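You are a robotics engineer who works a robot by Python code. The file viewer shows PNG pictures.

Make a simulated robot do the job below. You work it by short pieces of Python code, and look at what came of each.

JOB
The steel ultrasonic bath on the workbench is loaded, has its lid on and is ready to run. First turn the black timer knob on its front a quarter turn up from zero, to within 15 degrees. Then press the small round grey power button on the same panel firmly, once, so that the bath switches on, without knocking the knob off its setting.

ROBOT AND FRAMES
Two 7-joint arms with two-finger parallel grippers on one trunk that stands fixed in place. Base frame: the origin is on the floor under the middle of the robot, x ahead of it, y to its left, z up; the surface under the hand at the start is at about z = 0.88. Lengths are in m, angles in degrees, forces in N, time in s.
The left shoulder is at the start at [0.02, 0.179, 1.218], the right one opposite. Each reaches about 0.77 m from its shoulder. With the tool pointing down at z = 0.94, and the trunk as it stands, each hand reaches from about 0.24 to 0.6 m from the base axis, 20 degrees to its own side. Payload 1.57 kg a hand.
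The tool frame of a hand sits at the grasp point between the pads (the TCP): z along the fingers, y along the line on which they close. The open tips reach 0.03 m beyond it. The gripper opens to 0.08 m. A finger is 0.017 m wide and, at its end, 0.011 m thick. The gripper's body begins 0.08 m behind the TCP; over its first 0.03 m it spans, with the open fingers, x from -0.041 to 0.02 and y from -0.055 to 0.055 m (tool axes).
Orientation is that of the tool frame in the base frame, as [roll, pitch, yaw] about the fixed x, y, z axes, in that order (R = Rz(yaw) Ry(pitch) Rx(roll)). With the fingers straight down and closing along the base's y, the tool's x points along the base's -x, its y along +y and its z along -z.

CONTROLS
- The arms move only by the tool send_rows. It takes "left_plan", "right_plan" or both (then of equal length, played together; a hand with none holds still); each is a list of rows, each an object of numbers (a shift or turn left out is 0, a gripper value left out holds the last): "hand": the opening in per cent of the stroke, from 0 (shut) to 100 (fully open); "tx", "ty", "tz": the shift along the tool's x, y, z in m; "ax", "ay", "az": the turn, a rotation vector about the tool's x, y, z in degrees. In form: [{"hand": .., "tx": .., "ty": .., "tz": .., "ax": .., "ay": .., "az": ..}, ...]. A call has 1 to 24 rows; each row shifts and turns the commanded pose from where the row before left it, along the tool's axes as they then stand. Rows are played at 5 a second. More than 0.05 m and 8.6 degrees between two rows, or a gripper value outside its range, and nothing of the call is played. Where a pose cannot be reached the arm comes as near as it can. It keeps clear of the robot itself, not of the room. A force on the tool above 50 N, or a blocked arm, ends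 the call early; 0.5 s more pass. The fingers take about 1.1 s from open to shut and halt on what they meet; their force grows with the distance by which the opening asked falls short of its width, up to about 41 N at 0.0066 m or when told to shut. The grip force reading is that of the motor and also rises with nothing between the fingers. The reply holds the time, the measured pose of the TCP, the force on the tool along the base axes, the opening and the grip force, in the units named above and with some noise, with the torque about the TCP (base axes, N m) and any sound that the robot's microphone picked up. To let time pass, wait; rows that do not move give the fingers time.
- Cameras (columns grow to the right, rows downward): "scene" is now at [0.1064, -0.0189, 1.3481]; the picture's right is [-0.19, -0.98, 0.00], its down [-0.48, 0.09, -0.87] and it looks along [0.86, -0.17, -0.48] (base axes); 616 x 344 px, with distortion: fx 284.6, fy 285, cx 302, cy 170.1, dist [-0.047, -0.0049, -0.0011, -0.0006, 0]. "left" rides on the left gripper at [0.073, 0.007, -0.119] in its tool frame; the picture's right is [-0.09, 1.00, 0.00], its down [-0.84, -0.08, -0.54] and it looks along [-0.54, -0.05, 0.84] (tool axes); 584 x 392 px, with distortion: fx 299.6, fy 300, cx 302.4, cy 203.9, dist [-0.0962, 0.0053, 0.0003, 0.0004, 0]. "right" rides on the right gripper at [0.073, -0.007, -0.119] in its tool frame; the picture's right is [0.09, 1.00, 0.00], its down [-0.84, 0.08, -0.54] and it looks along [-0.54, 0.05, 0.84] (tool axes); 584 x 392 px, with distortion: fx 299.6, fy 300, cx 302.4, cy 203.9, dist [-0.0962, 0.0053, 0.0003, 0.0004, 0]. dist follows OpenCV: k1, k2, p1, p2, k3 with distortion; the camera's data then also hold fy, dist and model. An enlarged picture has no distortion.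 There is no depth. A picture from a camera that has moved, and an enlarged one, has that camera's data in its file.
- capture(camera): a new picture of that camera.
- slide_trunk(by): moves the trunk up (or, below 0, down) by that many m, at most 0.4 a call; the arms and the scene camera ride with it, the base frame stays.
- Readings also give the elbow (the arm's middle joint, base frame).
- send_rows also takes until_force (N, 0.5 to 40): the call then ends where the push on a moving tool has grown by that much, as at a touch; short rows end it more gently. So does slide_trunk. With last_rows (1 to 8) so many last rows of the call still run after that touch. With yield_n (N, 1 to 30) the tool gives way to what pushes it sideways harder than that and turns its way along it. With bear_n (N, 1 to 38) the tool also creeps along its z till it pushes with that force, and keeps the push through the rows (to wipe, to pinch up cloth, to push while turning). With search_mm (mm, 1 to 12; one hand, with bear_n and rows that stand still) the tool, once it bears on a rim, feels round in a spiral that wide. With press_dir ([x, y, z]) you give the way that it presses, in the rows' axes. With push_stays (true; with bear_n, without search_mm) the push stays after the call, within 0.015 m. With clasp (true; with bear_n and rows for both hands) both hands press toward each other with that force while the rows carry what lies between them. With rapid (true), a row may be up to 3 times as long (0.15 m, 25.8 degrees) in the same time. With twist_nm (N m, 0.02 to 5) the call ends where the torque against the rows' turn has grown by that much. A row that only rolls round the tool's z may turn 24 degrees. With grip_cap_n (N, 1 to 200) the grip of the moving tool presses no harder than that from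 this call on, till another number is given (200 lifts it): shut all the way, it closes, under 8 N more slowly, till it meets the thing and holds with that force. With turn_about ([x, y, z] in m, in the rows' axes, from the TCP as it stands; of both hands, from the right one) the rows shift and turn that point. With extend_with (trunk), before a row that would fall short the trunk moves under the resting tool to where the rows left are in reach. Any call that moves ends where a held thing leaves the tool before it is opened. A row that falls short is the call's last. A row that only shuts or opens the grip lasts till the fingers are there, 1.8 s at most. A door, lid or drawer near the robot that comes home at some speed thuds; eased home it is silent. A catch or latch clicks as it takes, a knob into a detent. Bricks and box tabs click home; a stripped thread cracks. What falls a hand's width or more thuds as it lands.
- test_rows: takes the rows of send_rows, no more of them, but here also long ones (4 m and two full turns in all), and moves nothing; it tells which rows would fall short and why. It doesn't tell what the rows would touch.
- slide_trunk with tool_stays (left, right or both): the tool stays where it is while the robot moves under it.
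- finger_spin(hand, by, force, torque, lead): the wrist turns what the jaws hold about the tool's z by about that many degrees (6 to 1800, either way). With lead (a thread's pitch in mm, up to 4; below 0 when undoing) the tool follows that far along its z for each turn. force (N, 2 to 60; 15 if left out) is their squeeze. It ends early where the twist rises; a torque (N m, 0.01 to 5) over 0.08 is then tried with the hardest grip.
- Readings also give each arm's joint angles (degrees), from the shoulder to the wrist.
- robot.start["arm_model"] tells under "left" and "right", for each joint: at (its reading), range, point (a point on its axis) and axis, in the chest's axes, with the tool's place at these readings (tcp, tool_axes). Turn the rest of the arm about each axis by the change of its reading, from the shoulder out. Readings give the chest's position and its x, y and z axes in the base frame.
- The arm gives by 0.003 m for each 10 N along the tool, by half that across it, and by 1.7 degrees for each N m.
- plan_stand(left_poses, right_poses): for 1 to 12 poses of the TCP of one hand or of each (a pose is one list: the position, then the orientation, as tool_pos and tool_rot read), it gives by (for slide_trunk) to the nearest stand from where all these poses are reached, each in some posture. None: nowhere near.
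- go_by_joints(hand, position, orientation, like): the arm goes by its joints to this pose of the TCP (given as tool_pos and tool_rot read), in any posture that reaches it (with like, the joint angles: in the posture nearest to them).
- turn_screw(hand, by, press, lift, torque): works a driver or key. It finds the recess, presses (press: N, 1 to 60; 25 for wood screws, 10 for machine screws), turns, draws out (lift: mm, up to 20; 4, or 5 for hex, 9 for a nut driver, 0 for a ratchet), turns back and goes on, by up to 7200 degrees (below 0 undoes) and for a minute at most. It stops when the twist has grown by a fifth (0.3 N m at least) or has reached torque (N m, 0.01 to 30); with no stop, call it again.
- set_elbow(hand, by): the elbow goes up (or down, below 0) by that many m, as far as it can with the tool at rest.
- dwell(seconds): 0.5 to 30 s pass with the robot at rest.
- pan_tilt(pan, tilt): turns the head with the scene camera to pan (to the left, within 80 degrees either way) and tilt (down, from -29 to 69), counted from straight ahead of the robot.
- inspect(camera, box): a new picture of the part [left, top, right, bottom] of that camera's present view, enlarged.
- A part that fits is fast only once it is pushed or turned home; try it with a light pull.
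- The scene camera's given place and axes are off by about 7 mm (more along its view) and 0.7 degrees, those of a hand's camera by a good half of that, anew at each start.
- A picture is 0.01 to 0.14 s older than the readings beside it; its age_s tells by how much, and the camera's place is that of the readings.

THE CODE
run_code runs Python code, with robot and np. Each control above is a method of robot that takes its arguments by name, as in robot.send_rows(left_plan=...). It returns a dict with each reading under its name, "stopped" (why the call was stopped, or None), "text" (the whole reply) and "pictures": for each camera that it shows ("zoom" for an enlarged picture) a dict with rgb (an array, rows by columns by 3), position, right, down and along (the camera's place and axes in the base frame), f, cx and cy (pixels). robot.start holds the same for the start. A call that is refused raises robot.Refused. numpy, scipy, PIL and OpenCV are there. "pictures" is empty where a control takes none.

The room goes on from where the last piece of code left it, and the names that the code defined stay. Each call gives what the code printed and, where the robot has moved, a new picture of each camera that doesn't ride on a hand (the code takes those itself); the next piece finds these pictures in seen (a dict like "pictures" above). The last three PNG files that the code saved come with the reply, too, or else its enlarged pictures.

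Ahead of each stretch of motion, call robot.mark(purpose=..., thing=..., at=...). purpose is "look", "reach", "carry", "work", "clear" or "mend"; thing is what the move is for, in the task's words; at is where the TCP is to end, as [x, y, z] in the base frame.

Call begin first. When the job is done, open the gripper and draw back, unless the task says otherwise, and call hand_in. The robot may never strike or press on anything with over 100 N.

Request:
begin()

```text
The code runs in /workdir/runs/start0.
time: 0.0
left_tool_pos: [0.472, 0.1949, 1.1694]
left_tool_rot: [-180.0, 0.0, -180.0]
left_wrist_force: [0.7, -0.9, -0.8]
left_wrist_torque: [0.0, 0.0, 0.01]
left_grip_width: 0.0799
left_grasp_force: 0.1
left_joint angles: [98.8, 35.9, -71.0, 74.1, 90.5, -115.2, 39.5]
left_elbow: [0.2652, 0.3278, 1.2631]
right_tool_pos: [0.4171, -0.2005, 1.0939]
right_tool_rot: [-180.0, -0.1, -180.0]
right_wrist_force: [0.3, 0.0, -0.5]
right_wrist_torque: [-0.01, 0.01, 0.01]
right_grip_width: 0.0798
right_grasp_force: 0.0
right_joint angles: [79.4, 45.6, -58.0, 99.1, 86.0, -115.2, 50.5]
right_elbow: [0.2415, -0.3741, 1.1933]
trunk travel left (down, up): [-0.271, 0.299]
chest position: [-0.0001, -0.0002, 1.2183]
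chest axes: [[1.0, 0.0002, 0.0], [-0.0002, 1.0, 0.0], [0.0, 0.0, 1.0]]
head pan, tilt: [-11.0, 29.0]
at 0 s; pictures: scene
```

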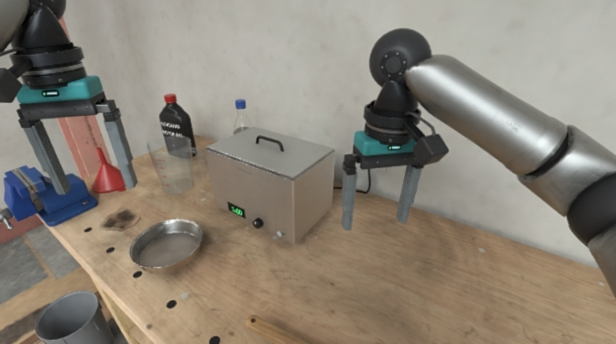

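```python
from PIL import Image
import json
print(robot.start.keys())
print(robot.start['arm_model'])
s=robot.start['pictures']['scene']
print({k:v for k,v in s.items() if k!='rgb'})
z=robot.inspect(camera='scene',box=[190,110,350,260])
print({k:v for k,v in z['pictures']['zoom'].items() if k!='rgb'})
Z1=z['pictures']['zoom']
Image.fromarray(Z1['rgb']).save('z1.png')
L0=robot.capture(camera='left')['pictures']['left']
R0=robot.capture(camera='right')['pictures']['right']
Image.fromarray(L0['rgb']).save('l0.png');Image.fromarray(R0['rgb']).save('r0.png')
```

```text
dict_keys(['stopped', 'text', 'time', 'left_tool_pos', 'left_tool_rot', 'left_wrist_force', 'left_wrist_torque', 'left_grip_width', 'left_grasp_force', 'left_joint angles', 'left_elbow', 'right_tool_pos', 'right_tool_rot', 'right_wrist_force', 'right_wrist_torque', 'right_grip_width', 'right_grasp_force', 'right_joint angles', 'right_elbow', 'trunk travel left (down, up)', 'chest position', 'chest axes', 'head pan, tilt', 'pictures', 'arm_model'])
{'left': {'at': [98.84, 35.86, -71.01, 74.07, 90.52, -115.17, 39.55], 'range': [[-66.0, 170.0], [-23.0, 147.0], [-147.0, 147.0], [2.0, 144.0], [-164.0, 164.0], [-115.0, 115.0], [-172.0, 172.0]], 'point': [[0.02, 0.1132, 0.0], [0.02, 0.1792, 0.0], [0.09, 0.2304, 0.0109], [0.2673, 0.3281, 0.0478], [0.3453, 0.3004, 0.0846], [0.4728, 0.1951, 0.1623], [0.4728, 0.1951, 0.1073]], 'axis': [[0.0, -1.0, 0.0], [-0.1537, 0.0, 0.9881], [-0.8008, -0.5858, -0.1246], [0.3337, -0.2637, -0.9051], [-0.698, 0.5762, -0.4252], [-0.6367, -0.7711, 0.0001], [0.0001, 0.0, 1.0]], 'slides': [False, False, False, False, False, False, False], 'tcp': [0.4728, 0.1951, -0.0477], 'tool_axes': [[-1.0, -0.0001, 0.0001], [-0.0001, 1.0, 0.0], [-0.0001, 0.0, -1.0]]}, 'right': {'at': [79.42, 45.62, -57.98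, 99.12, 86.04, -115.17, 50.49], 'range': [[-66.0, 170.0], [-23.0, 147.0], [-147.0, 147.0], [2.0, 144.0], [-164.0, 164.0], [-115.0, 115.0], [-172.0, 172.0]], 'point': [[0.02, -0.1132, 0.0], [0.02, -0.1792, 0.0], [0.0801, -0.2417, -0.0112], [0.2398, -0.3706, -0.0258], [0.3116, -0.3278, 0.009], [0.4168, -0.2001, 0.0867], [0.4168, -0.2001, 0.0317]], 'axis': [[0.0, -1.0, 0.0], [-0.1836, 0.0, -0.983], [0.6875, -0.7148, -0.1284], [-0.2169, -0.3708, 0.903], [0.5754, 0.6987, 0.4251], [0.7718, -0.6359, 0.0006], [0.0004, -0.0005, -1.0]], 'slides': [False, False, False, False, False, False, False], 'tcp': [0.4169, -0.2002, -0.1233], 'tool_axes': [[-1.0, -0.0004, -0.0004], [-0.0004, 1.0, -0.0005], [0.0004, -0.0005, -1.0]]}}
{'position': array([ 0.1064, -0.0189,  1.3481]), 'right': array([-0.1902, -0.9817,  0.    ]), 'down': array([-0.4761,  0.0922, -0.8746]), 'along': array([ 0.8586, -0.1663, -0.4849]), 'f': 284.6, 'cx': 302.0, 'cy': 170.1, 'fy': 285.0, 'dist': array([-0.047 , -0.0049, -0.0011, -0.0006,  0.    ]), 'model': 'radial', 'age_s': 0.024}
{'position': array([ 0.1064, -0.0189,  1.3481]), 'right': array([-0.1902, -0.9817,  0.    ]), 'down': array([-0.4761,  0.0922, -0.8746]), 'along': array([ 0.8586, -0.1663, -0.4849]), 'f': 651.1, 'cx': 382.3, 'cy': 138.3, 'age_s': 0.024}
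at 0 s; pictures: z1.png, l0.png, r0.png
```

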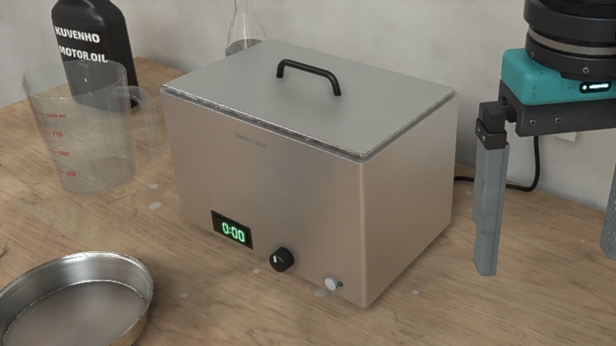

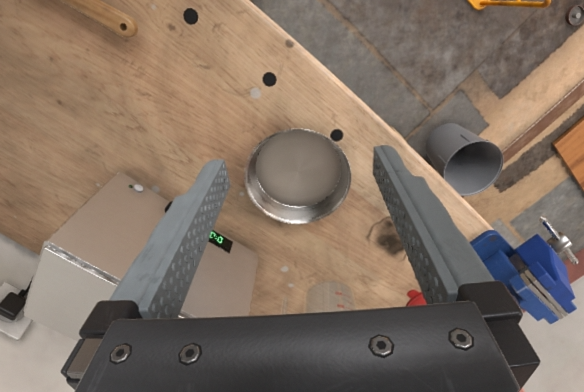

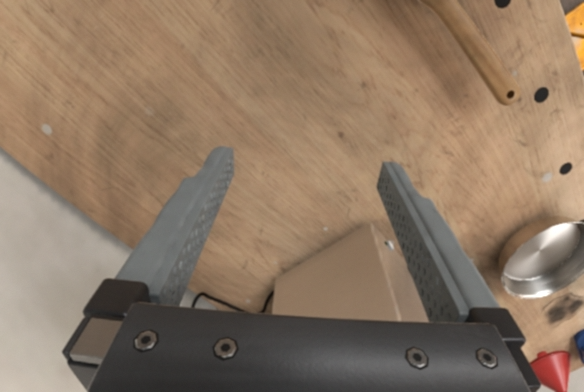

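```python
Z2=robot.inspect(camera='scene',box=[222,195,302,245])['pictures']['zoom']
Image.fromarray(Z2['rgb']).resize((1232,688),Image.LANCZOS).save('z2.png')
ZL=robot.inspect(camera='left',box=[90,150,270,280])['pictures']['zoom']
Image.fromarray(ZL['rgb']).resize((1168,784),Image.LANCZOS).save('zl.png')
ZR=robot.inspect(camera='right',box=[260,200,440,320])['pictures']['zoom']
Image.fromarray(ZR['rgb']).resize((1168,784),Image.LANCZOS).save('zr.png')
for p in (Z2,ZL,ZR,L0,R0): print(p['rgb'].shape,{k:v for k,v in p.items() if k!='rgb'})
```

```text
(346, 616, 3) {'position': array([ 0.1064, -0.0189,  1.3481]), 'right': array([-0.1902, -0.9817,  0.    ]), 'down': array([-0.4761,  0.0922, -0.8746]), 'along': array([ 0.8586, -0.1663, -0.4849]), 'f': 1953.2, 'cx': 584.3, 'cy': -170.8, 'age_s': 0.024}
(391, 584, 3) {'position': array([0.3991, 0.2021, 1.2882]), 'right': array([ 9.040e-02,  9.959e-01, -3.000e-04]), 'down': array([ 0.8362, -0.0757,  0.5432]), 'along': array([ 0.541 , -0.0493, -0.8396]), 'f': 850.6, 'cx': 658.8, 'cy': 162.1, 'age_s': 0.031}
(391, 584, 3) {'position': array([ 0.3437, -0.2073,  1.2145]), 'right': array([-0.0926,  0.9957, -0.0016]), 'down': array([0.837 , 0.0787, 0.5416]), 'along': array([ 0.5394,  0.0488, -0.8406]), 'f': 941.4, 'cx': 135.6, 'cy': 13.0, 'age_s': 0.044}
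(392, 584, 3) {'position': array([0.3991, 0.2021, 1.2882]), 'right': array([ 9.040e-02,  9.959e-01, -3.000e-04]), 'down': array([ 0.8362, -0.0757,  0.5432]), 'along': array([ 0.541 , -0.0493, -0.8396]), 'f': 299.6, 'cx': 302.4, 'cy': 203.9, 'fy': 300.0, 'dist': array([-0.0962,  0.0053,  0.0003,  0.0004,  0.    ]), 'model': 'radial', 'age_s': 0.031}
(392, 584, 3) {'position': array([ 0.3437, -0.2073,  1.2145]), 'right': array([-0.0926,  0.9957, -0.0016]), 'down': array([0.837 , 0.0787, 0.5416]), 'along': array([ 0.5394,  0.0488, -0.8406]), 'f': 299.6, 'cx': 302.4, 'cy': 203.9, 'fy': 300.0, 'dist': array([-0.0962,  0.0053,  0.0003,  0.0004,  0.    ]), 'model': 'radial', 'age_s': 0.044}
at 0 s; pictures: z2.png, zl.png, zr.png
```

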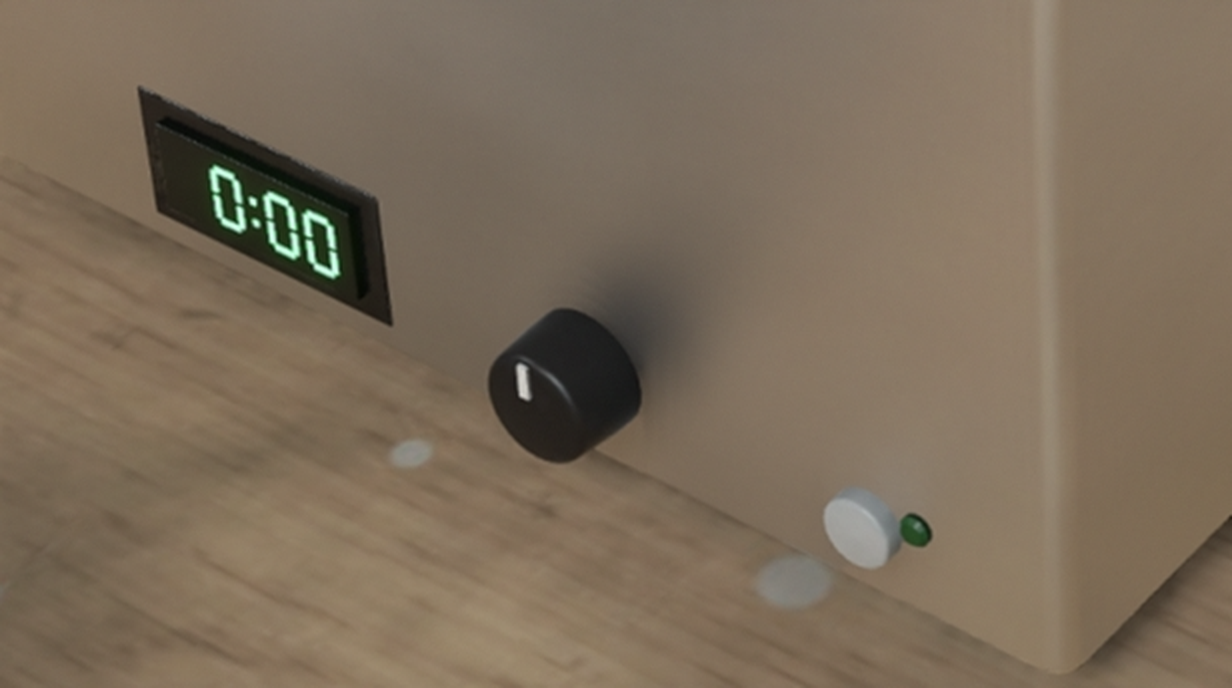

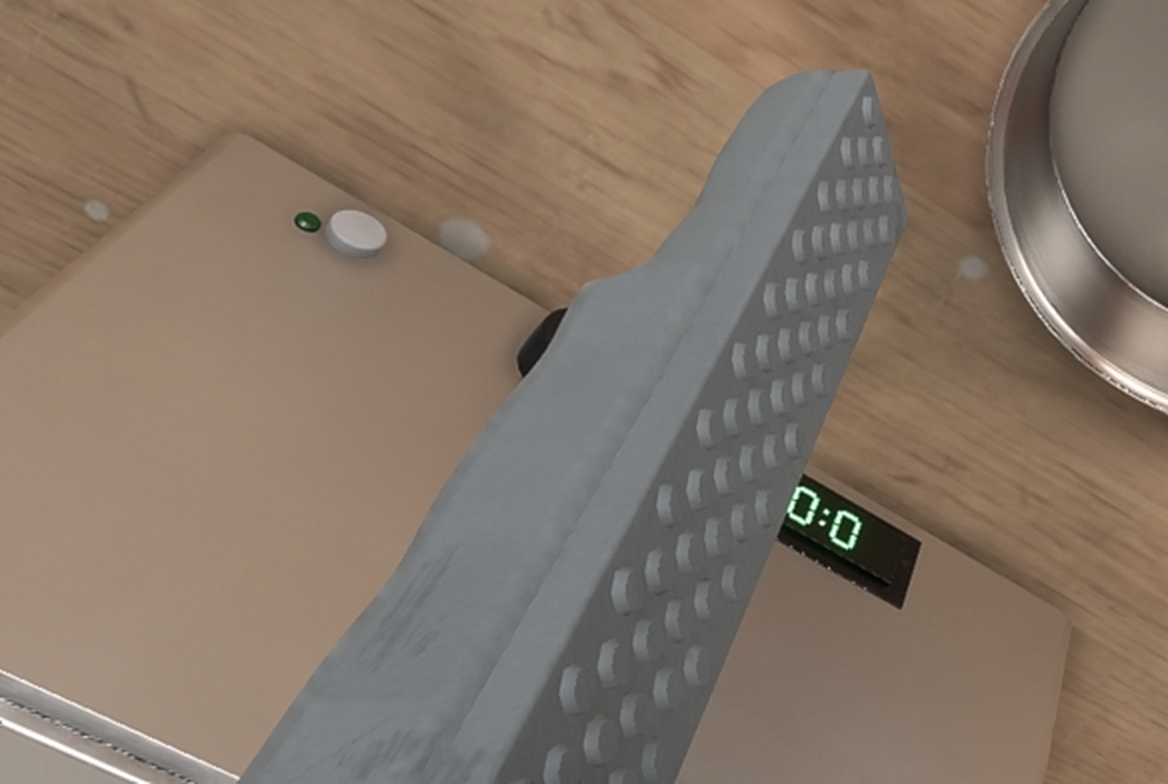

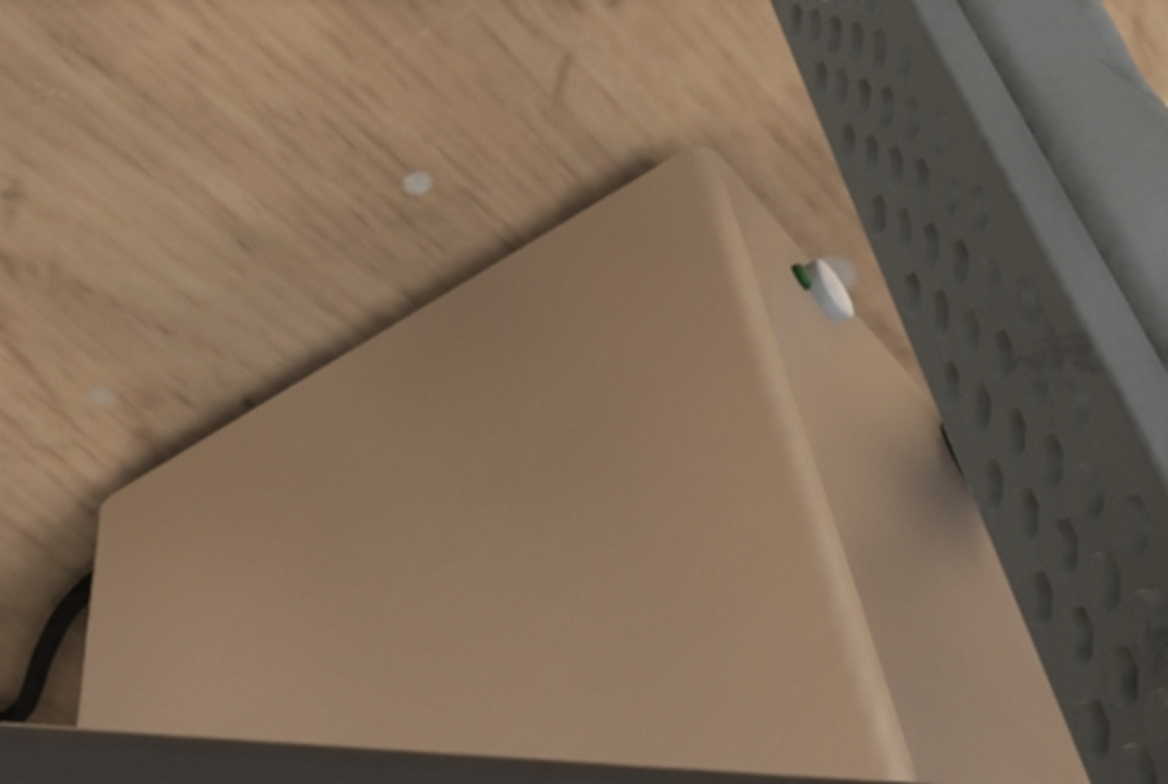

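```python
import cv2
from scipy.spatial.transform import Rotation as Rot
np.set_printoptions(precision=4,suppress=True)
def ray(p,u,v):
    if 'dist' in p:
        K=np.array([[p['f'],0,p['cx']],[0,p['fy'],p['cy']],[0,0,1]])
        x,y=cv2.undistortPoints(np.array([[[u,v]]],float),K,np.array(p['dist']))[0,0]
    else:
        x=(u-p['cx'])/p['f'];y=(v-p['cy'])/p['f']
    d=p['along']+x*p['right']+y*p['down']
    return np.array(p['position']),d/np.linalg.norm(d)
def tri(rs):
    A=np.zeros((3,3));b=np.zeros(3)
    for o,d in rs:
        M=np.eye(3)-np.outer(d,d);A+=M;b+=M@o
    x=np.linalg.solve(A,b)
    return x,[round(float(np.linalg.norm(np.cross(x-o,d))),4) for o,d in rs]
def onz(r,z):
    o,d=r;return o+d*(z-o[2])/d[2]
def onplane(r,p0,n):
    o,d=r;return o+d*((p0-o)@n)/(d@n)
def proj(p,X):
    q=np.array(X)-p['position'];c=np.array([q@p['right'],q@p['down'],q@p['along']])
    if 'dist' in p:
        K=np.array([[p['f'],0,p['cx']],[0,p['fy'],p['cy']],[0,0,1]])
        return cv2.projectPoints(c.reshape(1,3),np.zeros(3),np.zeros(3),K,np.array(p['dist']))[0][0,0]
    return np.array([p['cx']+p['f']*c[0]/c[2],p['cy']+p['f']*c[1]/c[2]])
rz2=lambda u,v:ray(Z2,(u+.5)/2-.5,(v+.5)*346/688-.5)
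rzl=lambda u,v:ray(ZL,(u+.5)/2-.5,(v+.5)*391/784-.5)
rzr=lambda u,v:ray(ZR,(u+.5)/2-.5,(v+.5)*391/784-.5)
print('led',tri([rz2(915,530),rzl(307,221),rzr(801,276)]), tri([rzl(307,221),rzr(801,276)]))
print('btn',tri([rz2(856,532),rzl(358,231),rzr(835,288)]),tri([rzl(358,231),rzr(835,288)]))
print('corner',tri([rz2(1065,672),rzl(235,131),rzr(703,148)]))
print('spot',tri([rz2(793,582),rzl(464,239)]))
print('spot2',tri([rz2(411,453),rzl(972,268)]))
print('spot3',tri([rzr(417,183),rzl(96,210)]))
print('disp TL',tri([rz2(138,86),rzl(903,609)]))
print('disp BL',tri([rz2(158,212),rzl(921,541)]))
for z in (0.88,):
    print('bottom edge L',onz(rzl(250,135),z),onz(rzl(560,310),z),onz(rzl(1065,612),z))
    print('bottom edge S',onz(rz2(1040,670),z),onz(rz2(600,450),z),onz(rz2(10,158),z))
    print('side R',onz(rzr(680,154),z),onz(rzr(105,498),z))
for z in (1.02,1.04):
    print('top',[onz(ray(Z1,*q),z) for q in [(161,87),(362,157),(456,90),(272,39)]])
print('pan',[onz(ray(L0,*q),0.91) for q in [(245,178),(351,175),(298,128),(298,224)]])
print('pan',[onz(ray(s,*q),0.91) for q in [(130,252),(203,232),(175,220),(160,269)]])
```

```text
led (array([ 0.5888, -0.0723,  0.9139]), [0.0038, 0.0025, 0.0023]) (array([ 0.5886, -0.0736,  0.911 ]), [0.001, 0.001])
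btn (array([ 0.5943, -0.063 ,  0.9104]), [0.0036, 0.0022, 0.0022]) (array([ 0.5941, -0.0641,  0.9076]), [0.0008, 0.0008])
corner (array([ 0.5709, -0.0935,  0.8958]), [0.0037, 0.0027, 0.0022])
spot (array([ 0.6092, -0.0506,  0.89  ]), [0.0022, 0.0022])
spot2 (array([0.6822, 0.04  , 0.8403]), [0.0353, 0.0353])
spot3 (array([ 0.595 , -0.1518,  0.8807]), [0.0008, 0.0008])
disp TL (array([0.7133, 0.0557, 0.9339]), [0.0028, 0.0028])
disp BL (array([0.7119, 0.0555, 0.9063]), [0.0028, 0.0028])
bottom edge L [ 0.5763 -0.1     0.88  ] [ 0.6375 -0.0359  0.88  ] [0.7635 0.0874 0.88  ]
bottom edge S [ 0.5936 -0.0911  0.88  ] [ 0.6642 -0.0221  0.88  ] [0.7763 0.0884 0.88  ]
side R [ 0.5832 -0.095   0.88  ] [ 0.7026 -0.2166  0.88  ]
top [array([0.8642, 0.1074, 1.02  ]), array([ 0.6538, -0.1045,  1.02  ]), array([ 0.7879, -0.241 ,  1.02  ]), array([ 1.0057, -0.032 ,  1.02  ])]
top [array([0.818 , 0.0997, 1.04  ]), array([ 0.6204, -0.0993,  1.04  ]), array([ 0.7463, -0.2274,  1.04  ]), array([ 0.9508, -0.0312,  1.04  ])]
pan [array([0.5915, 0.1021, 0.91  ]), array([0.6004, 0.253 , 0.91  ]), array([0.5255, 0.1848, 0.91  ]), array([0.6796, 0.1696, 0.91  ])]
pan [array([0.5995, 0.2571, 0.91  ]), array([0.638 , 0.1094, 0.91  ]), array([0.6951, 0.1816, 0.91  ]), array([0.5401, 0.1825, 0.91  ])]
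at 0 s; pictures: none, as the robot has not moved
```

```python
def zoom(cam,box,name=None,k=2):
    p=robot.inspect(camera=cam,box=box)['pictures']['zoom']
    if name:
        h,w=p['rgb'].shape[:2]
        Image.fromarray(p['rgb']).resize((w*k,h*k),Image.LANCZOS).save(name)
    return p
r2=lambda p,u,v:ray(p,(u+.5)/2-.5,(v+.5)/2-.5)
G1=zoom('scene',[320,90,470,240],'g1.png')
G2=zoom('scene',[0,20,160,200],'g2.png')
G3=zoom('scene',[70,205,280,344],'g3.png')
```

```text
at 0 s; pictures: g1.png, g2.png, g3.png
```

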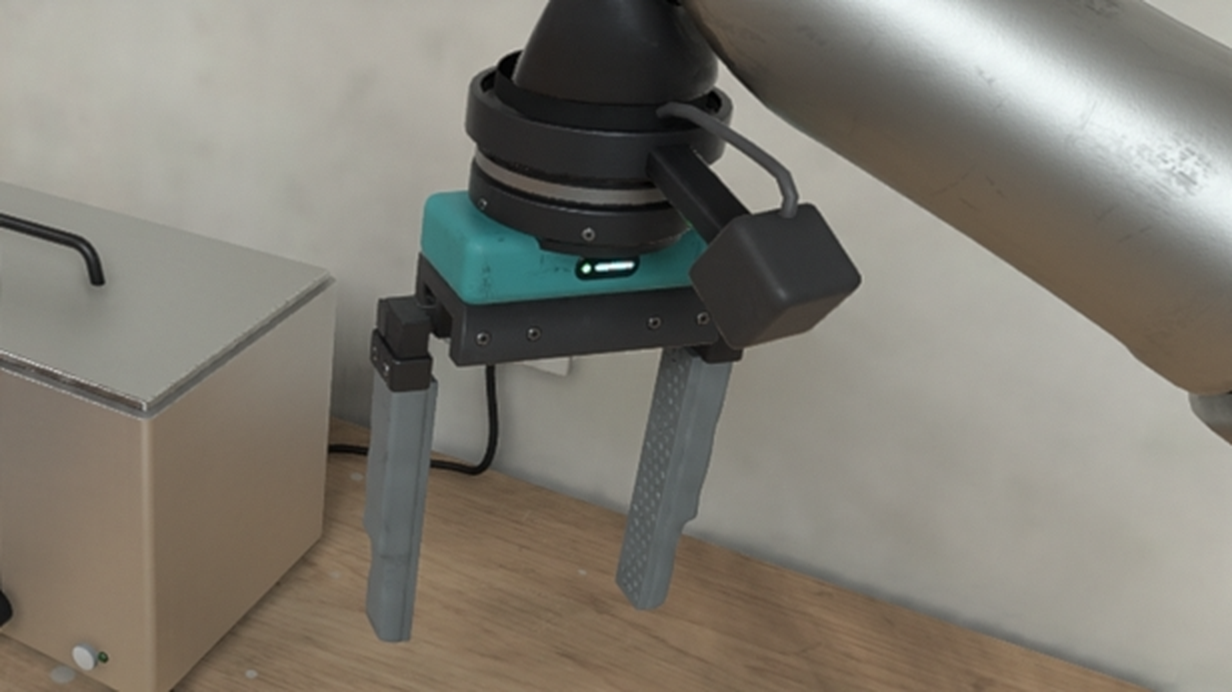

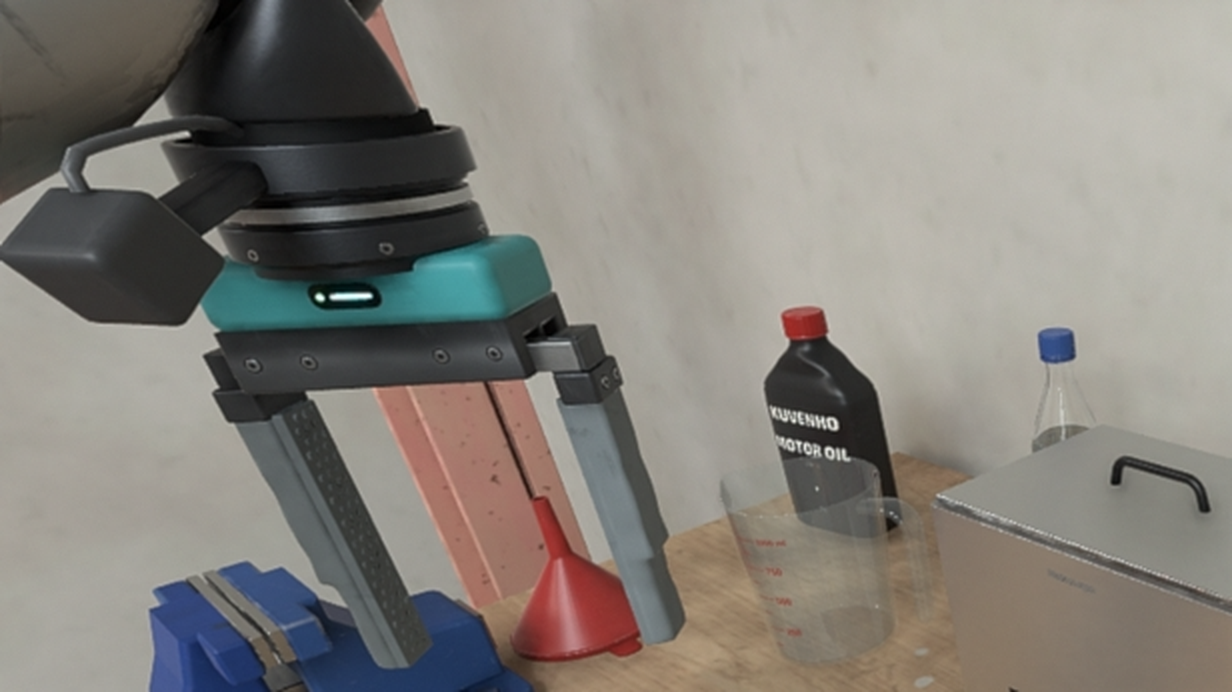

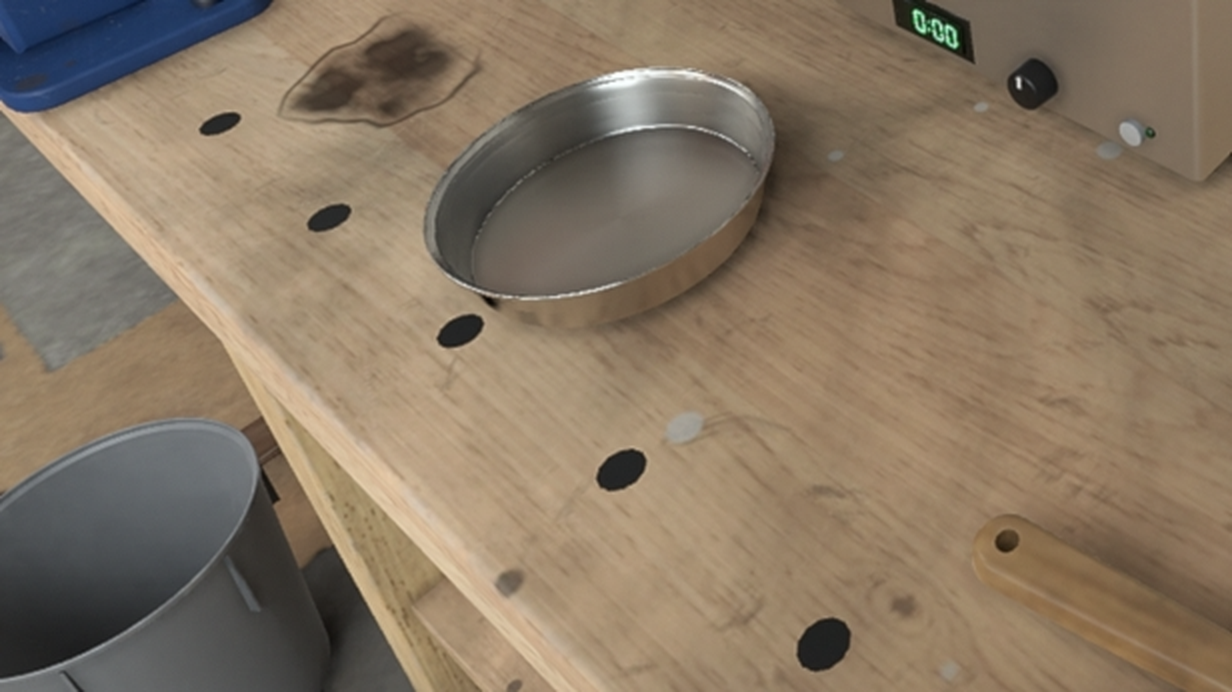

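```python
H1=zoom('left',[100,0,370,180],'h1.png')
H2=zoom('right',[420,0,584,200],'h2.png')
H3=zoom('left',[190,110,410,240],'h3.png')
```

```text
at 0 s; pictures: h1.png, h2.png, h3.png
```

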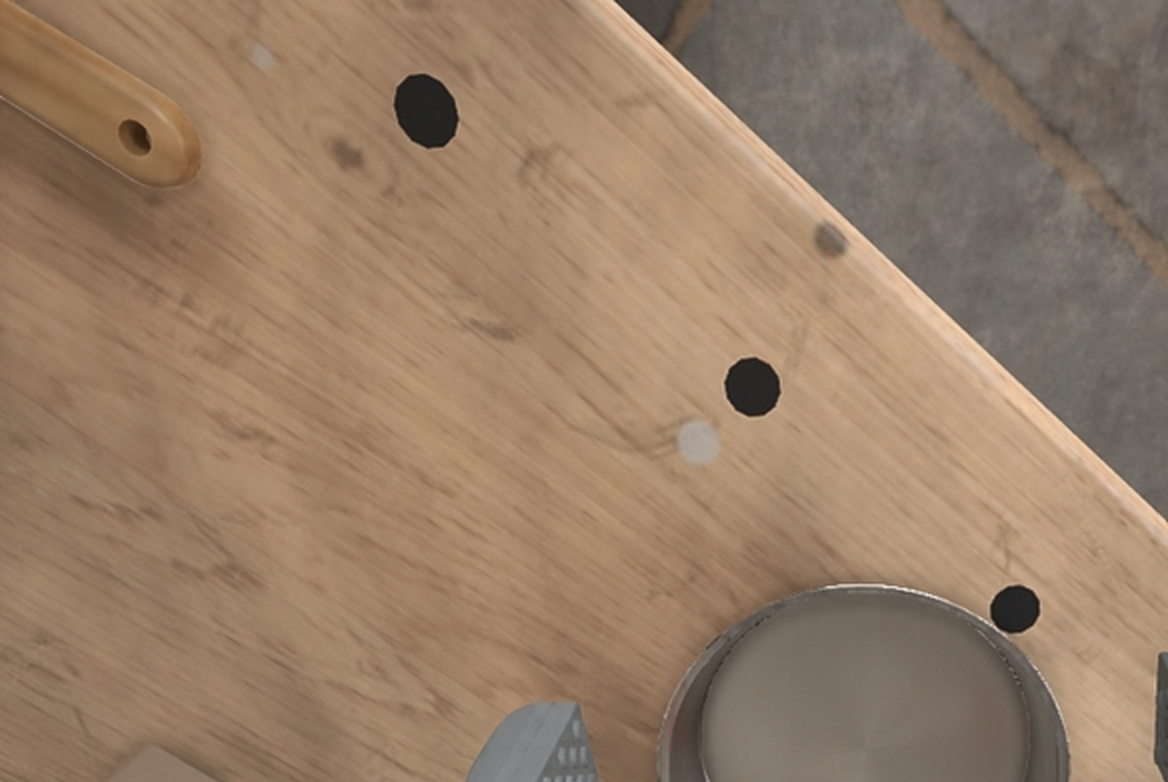

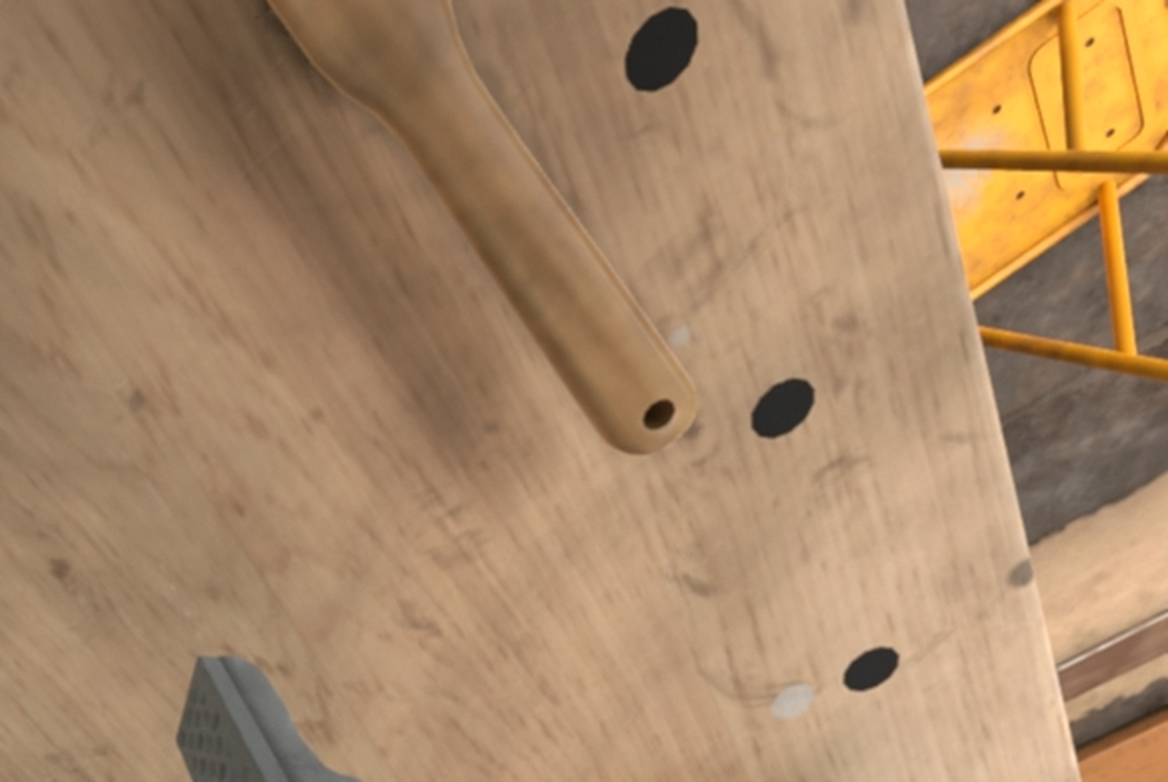

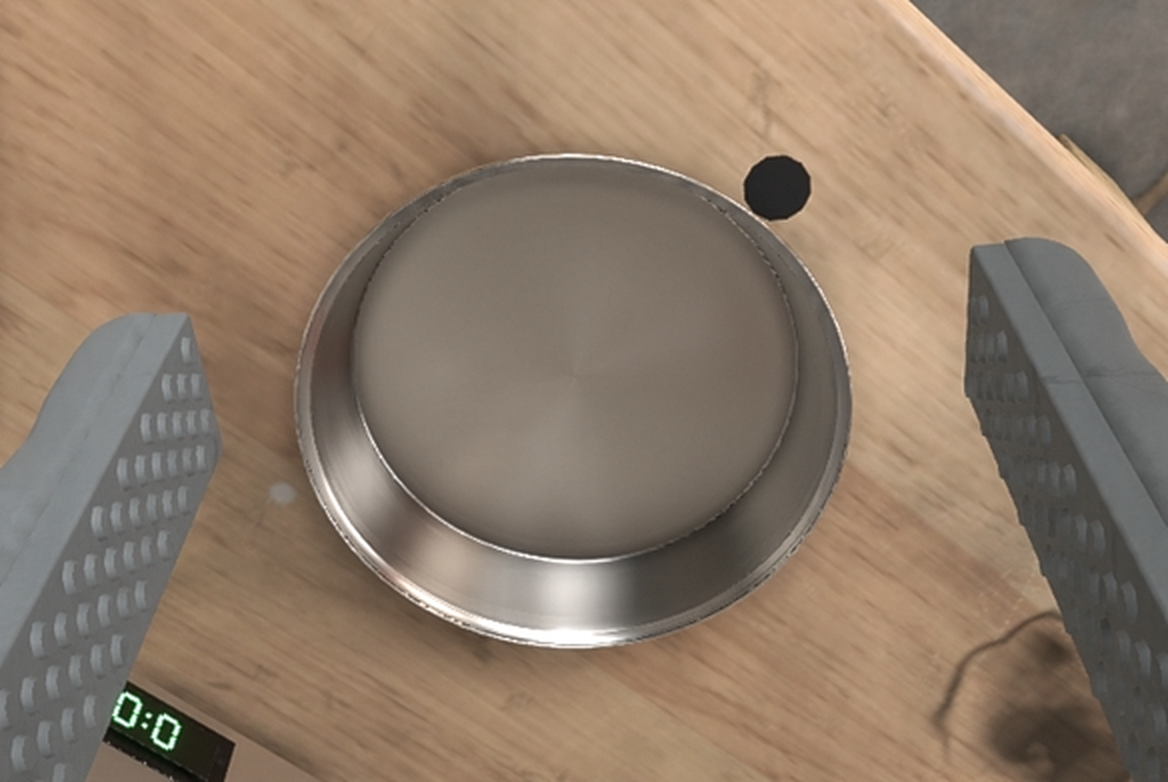

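```python
from scipy.optimize import least_squares
def pose_of(r,h): return np.array(r[h+'_tool_pos']),Rot.from_euler('xyz',r[h+'_tool_rot'],degrees=True).as_matrix()
def corr(p,e):
    C=np.array([p['right'],p['down'],p['along']]).T
    C2=C@Rot.from_rotvec(e[3:]).as_matrix()
    q=dict(p);q['position']=np.array(p['position'])+C@e[:3];q['right'],q['down'],q['along']=C2.T
    return q
h=lambda u,v:((u+.5)/2-.5,(v+.5)/2-.5)
hz2=lambda u,v:((u+.5)/2-.5,(v+.5)*346/688-.5)
hzl=lambda u,v:((u+.5)/2-.5,(v+.5)*391/784-.5)
obs={
'T_holeA':[(0,G3,h(823,644)),(1,H1,h(426,111)),(2,H2,h(783,408))],
'T_holeB':[(0,G3,h(621,469)),(1,H1,h(752,387)),(2,H2,h(871,668))],
'T_holeC':[(0,G3,h(460,330)),(1,H1,h(1015,609)),(1,H3,h(777,187))],
'T_spotB':[(0,G3,h(684,428)),(1,H1,h(698,442)),(2,H2,h(792,700))],
'T_spotA':[(0,G3,h(949,670)),(1,H1,h(262,57)),(2,H2,h(680,336))],
'T_spot':[(0,Z2,hz2(793,582)),(1,ZL,hzl(464,239))],
'T_spot2':[(0,G3,h(835,156)),(1,ZL,hzl(972,268)),(1,H3,h(282,493))],
'T_spot3':[(0,G1,h(251,674)),(1,ZL,hzl(96,210)),(2,ZR,hzl(417,183))],
'handle':[(0,G3,h(1007,541)),(1,H1,h(135,137)),(2,H2,h(659,414))],
'led':[(0,Z2,hz2(915,530)),(1,ZL,hzl(307,221)),(2,ZR,hzl(801,276))],
'btn':[(0,Z2,hz2(856,533)),(1,ZL,hzl(358,231)),(2,ZR,hzl(835,288))],
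'dTL':[(0,Z2,hz2(138,86)),(1,ZL,hzl(903,609))],
'dBL':[(0,Z2,hz2(158,212)),(1,ZL,hzl(921,541))],
}
PL0=pose_of(robot.start,'left');PR0=pose_of(robot.start,'right')
scr=[(1,L0,PL0,[(120,354),(189,354),(381,346),(461,340)]),(2,R0,PR0,[(146,341),(225,348),(416,357),(486,358)]),
(0,G1,PR0,[h(703,318),h(655,322),h(534,333),h(483,339)]),(0,G2,PL0,[h(494,353),h(441,356),h(309,362),h(253,365)])]
tips=[(1,H3,PL0,[h(188,314),h(972,247)]),(2,R0,PR0,[(233,149),(383,163)])]
def solve(obs):
    names=list(obs)
    X0=np.array([tri([ray(p,*uv) for c,p,uv in obs[n]])[0] for n in names])
    def res(x):
        E=x[:18].reshape(3,6);zt=x[18];sx,sz,y1,y2,tx,tz=x[19:25];X=x[25:].reshape(-1,3);r=[]
        r+=list(E[0]/[.004,.004,.006,.008,.008,.008]);r+=list((E[1:]/[.0025,.0025,.0035,.005,.005,.005]).ravel())
        for n,P in zip(names,X):
            for c,p,uv in obs[n]:
                r+=list((proj(corr(p,E[c]),P)-uv)/p['f']/0.001)
            if n[:2]=='T_': r.append((P[2]-zt)/0.0004)
        for c,p,(t,R),uvs in scr:
            for y,uv in zip((-y2,-y1,y1,y2),uvs):
                r+=list((proj(corr(p,E[c]),t+R@[sx,y,sz])-uv)/p['f']/(0.003 if c==0 else 0.01))
        for c,p,(t,R),uvs in tips:
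            for y,uv in zip((-.04,.04),uvs):
                r+=list((proj(corr(p,E[c]),t+R@[tx,y,tz])-uv)/p['f']/0.004)
        r+=[(tx-.007)/.002,(tz-.03)/.001,(sx-.019)/.003]
        return np.array(r)
    x0=np.r_[np.zeros(18),.88,.02,-.088,.02,.036,.007,.03,X0.ravel()]
    o=least_squares(res,x0,x_scale=0.01)
    x=o.x;print('cost',o.cost,len(o.fun),'max',abs(o.fun).max());E=x[:18].reshape(3,6);print(E,x[18:25])
    X=dict(zip(names,x[25:].reshape(-1,3)))
    for n in X:print(n,X[n])
    return E,X,x[18]
E,X,ZT=solve(obs)
cZ2=corr(Z2,E[0]);cZL=corr(ZL,E[1]);cZ1=corr(Z1,E[0])
for a_,b_,p in [(hzl(250,135),hzl(1065,612),cZL),(hz2(1040,670),hz2(10,158),cZ2),((161,87),(362,157),cZ1)]:
    d=onz(ray(p,*b_),.9)-onz(ray(p,*a_),.9);print(np.degrees(np.arctan2(d[1],d[0])))
d=X['dTL']-X['led'];print(np.degrees(np.arctan2(d[1],d[0])))
```

```text
cost 6.946334608006388 141 max 1.571820077328996
[[ 0.0063  0.0016 -0.0061 -0.004  -0.002  -0.0038]
 [ 0.0017  0.0007  0.0023 -0.0032 -0.0034  0.0006]
 [-0.0022 -0.0003  0.0033 -0.0003 -0.0016 -0.0021]] [ 0.8773  0.0182 -0.0864  0.0184  0.0336  0.0077  0.0296]
T_holeA [0.3851 0.0684 0.8774]
T_holeB [0.4697 0.1527 0.8775]
T_holeC [0.5544 0.2373 0.8774]
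T_spotB [0.4853 0.1315 0.8771]
T_spotA [0.368  0.0248 0.8773]
T_spot [ 0.6164 -0.0566  0.8773]
T_spot2 [0.6384 0.0827 0.8773]
T_spot3 [ 0.5982 -0.1544  0.8773]
handle [0.3852 0.0011 0.9172]
led [ 0.5919 -0.0758  0.9072]
btn [ 0.5975 -0.0663  0.9036]
dTL [0.7229 0.0529 0.9224]
dBL [0.7218 0.0527 0.8938]
44.904676892870455
44.91113677894251
-134.26762679241872
44.50356751637811
at 0 s; pictures: none, as the robot has not moved
```

```python
ang=np.radians(44.9)
lft=np.array([np.cos(ang),np.sin(ang),0]); A=np.array([np.sin(ang),-np.cos(ang),0]); up=np.array([0,0,1.]); rgt=-lft
for n in ('led','btn','dTL','dBL'): print(n,X[n]@A,X[n]@lft,X[n][2])
K1=zoom('scene',[244,208,292,243],'k1.png')
print(K1['f'])
# pan rim
cH3=corr(H3,E[1]);cG3=corr(G3,E[0])
rr=[r2(cH3,*q) for q in [(294,400),(852,400),(570,153),(575,648)]]+[r2(cG3,*q) for q in [(424,228),(775,135),(660,67),(535,300)]]
def res(x): return [np.linalg.norm(onz(r,x[2])[:2]-x[:2])-x[3] for r in rr]
o=least_squares(res,[.6,.18,.91,.08]);PAN=o.x;print('pan',PAN,o.fun)
pl=X['dTL']
print('top',onplane(ray(cZ1,161,90),pl,A),onplane(ray(cZ1,362,162),pl,A))
print('bottom',onplane(ray(cZ2,*hz2(1040,670)),pl,A),onplane(ray(cZ2,*hz2(10,158)),pl,A))
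```

```text
led 0.47153771494388164 0.3657869955068844 0.9072147552344613
btn 0.4687436504381359 0.37644834084383744 0.9036319651180899
dTL 0.47280848779015733 0.5494469172651317 0.9224493428344493
dBL 0.4722004187866594 0.548473357426588 0.8938360112438886
2791.7
pan [0.6009 0.1771 0.918  0.075 ] [-0.0003 -0.0001  0.0002 -0.0002 -0.0005 -0.0002  0.0006  0.0004]
top [0.7589 0.0888 1.0568] [ 0.5727 -0.0968  1.0583]
bottom [ 0.5757 -0.0938  0.8881] [0.753  0.0828 0.8881]
at 0 s; pictures: k1.png
```

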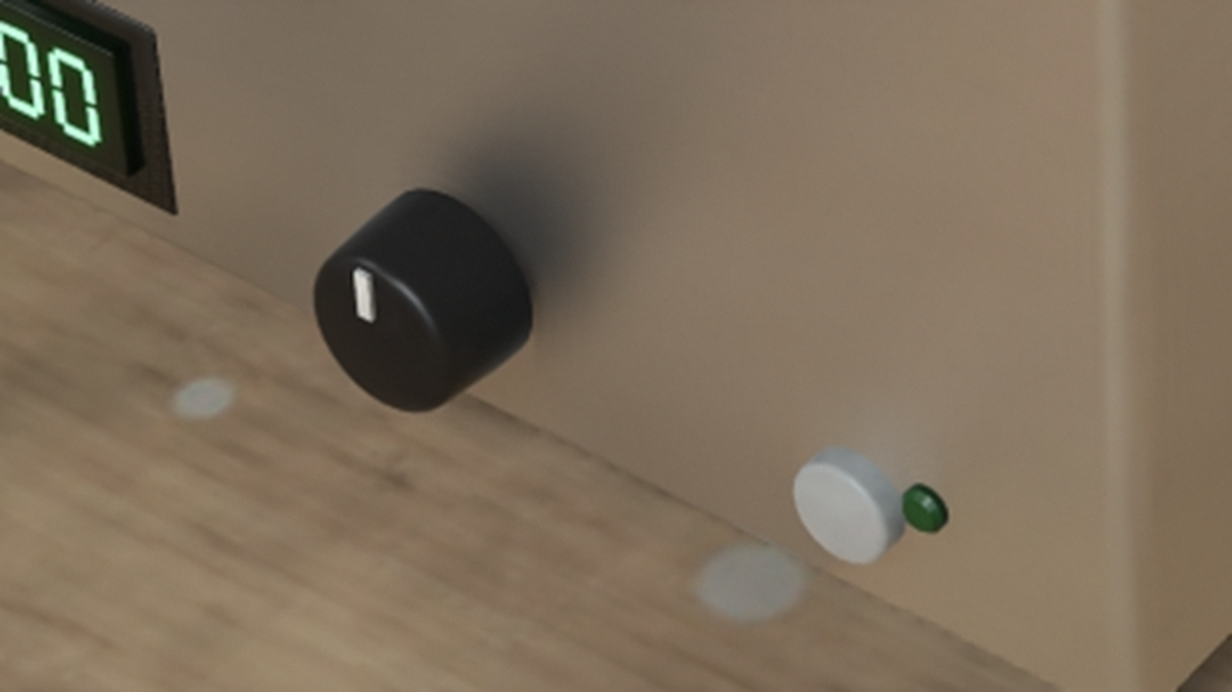

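```python
cK1=corr(K1,E[0])
from scipy.spatial import ConvexHull
def W(a,l,z): return a*A+l*lft+z*up
th=np.linspace(0,2*np.pi,120,endpoint=False)
def projN(p,P):
    q=P-p['position'];zc=q@p['along'];return np.c_[p['cx']+p['f']*(q@p['right'])/zc,p['cy']+p['f']*(q@p['down'])/zc]
def circ(a,l,z,r): return W(a,l,z)+r*(np.outer(np.cos(th),lft)+np.outer(np.sin(th),up))
def cylpts(a0,a1,l,z,r0,r1,b=0.0015): return np.r_[circ(a0,l,z,r0),circ(a1+b,l,z,r1),circ(a1+.3*b,l,z,r1-.3*b),circ(a1,l,z,r1-b)]
def sd(p,P,pts):
    H=ConvexHull(projN(p,P));return (pts@H.equations[:,:2].T+H.equations[:,2]).max(1)
g=K1['rgb'].astype(float).mean(2)
m=(g<62).astype(np.uint8);m[:, :140]=0
cs,_=cv2.findContours(m,cv2.RETR_EXTERNAL,cv2.CHAIN_APPROX_NONE);c=max(cs,key=cv2.contourArea)[:,0].astype(float)
KC1=c
AP=0.473
o=least_squares(lambda x:sd(cK1,cylpts(AP-.001,x[0],x[1],x[2],x[3],x[4]),c),[.455,.44,.908,.014,.013],x_scale=.001,diff_step=1e-4,loss='soft_l1');print(o.x,np.abs(o.fun).mean(),W(*o.x[:3]))
kn=o.x
im=cv2.resize(K1['rgb'],None,fx=2,fy=2,interpolation=cv2.INTER_CUBIC)
for q in projN(cK1,np.r_[cylpts(AP-.001,*kn),circ(X['btn']@A,X['btn']@lft,X['btn'][2],.007)]): cv2.circle(im,(int(q[0]*2+1),int(q[1]*2+1)),1,(255,0,0),-1)
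Image.fromarray(im).save('k1o.png')
im=cv2.resize(ZL['rgb'],None,fx=2,fy=2,interpolation=cv2.INTER_CUBIC)
for q in projN(cZL,np.r_[cylpts(AP-.001,*kn),circ(X['btn']@A,X['btn']@lft,X['btn'][2],.007)]): cv2.circle(im,(int(q[0]*2+1),int(q[1]*2+1)),1,(255,0,0),-1)
Image.fromarray(im).save('zlo.png')
# gripper shape in tool frame
def tl(p,e,P,uv,ax,val):
    t,R=P;o_,d=r2(corr(p,e),*uv);o_=R.T@(o_-t);d=R.T@d;return o_+d*(val-o_[ax])/d[ax]
print('finger -y inner',[tl(H3,E[1],PL0,q,1,-.04) for q in [(188,314),(220,440),(219,462),(90,775),(0,680)]])
print('finger +y inner',[tl(H3,E[1],PL0,q,1,.04) for q in [(972,247),(965,385),(1100,775),(1168,635)]])
print('scene finger',[tl(G1,E[0],PR0,q,1,-.04) for q in [(616,580),(636,609),(690,350),(664,350)]])
print('body',[tl(G1,E[0],PR0,q,0,.018) for q in [(462,365),(466,305),(466,262)]])
print('cam',[tl(G1,E[0],PR0,q,1,.007) for q in [(690,275),(733,347),(790,300),(735,218)]],[tl(G1,E[0],PR0,q,1,-.021) for q in [(861,280),(810,203)]])
print('ring',[tl(G1,E[0],PR0,q,0,v) for q,v in [((467,110),-.02),((733,110),.02)]])
```

```text
[0.4528 0.4326 0.9138 0.0104 0.0112] 2.632268499405988 [ 0.626  -0.0154  0.9138]
finger -y inner [array([ 0.0078, -0.04  ,  0.0297]), array([-0.007 , -0.04  ,  0.0296]), array([-0.0085, -0.04  ,  0.0274]), array([-0.0086, -0.04  , -0.0227]), array([ 0.0071, -0.04  , -0.0304])]
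finger +y inner [array([0.0079, 0.04  , 0.0294]), array([-0.0079,  0.04  ,  0.03  ]), array([-0.0137,  0.04  , -0.0251]), array([ 0.0073,  0.04  , -0.0352])]
scene finger [array([-0.0075, -0.04  ,  0.0304]), array([ 0.0074, -0.04  ,  0.0313]), array([ 0.006 , -0.04  , -0.0688]), array([-0.0073, -0.04  , -0.0618])]
body [array([ 0.018 ,  0.0394, -0.0781]), array([ 0.018 ,  0.0404, -0.0972]), array([ 0.018 ,  0.0419, -0.1104])]
cam [array([ 0.0675,  0.007 , -0.1262]), array([ 0.0891,  0.007 , -0.1181]), array([ 0.1037,  0.007 , -0.137 ]), array([ 0.0795,  0.007 , -0.1456])] [array([ 0.0893, -0.021 , -0.1326]), array([ 0.0666, -0.021 , -0.1421])]
ring [array([-0.02  ,  0.03  , -0.1403]), array([ 0.02  , -0.0275, -0.1496])]
at 0 s; pictures: k1o.png, zlo.png
```

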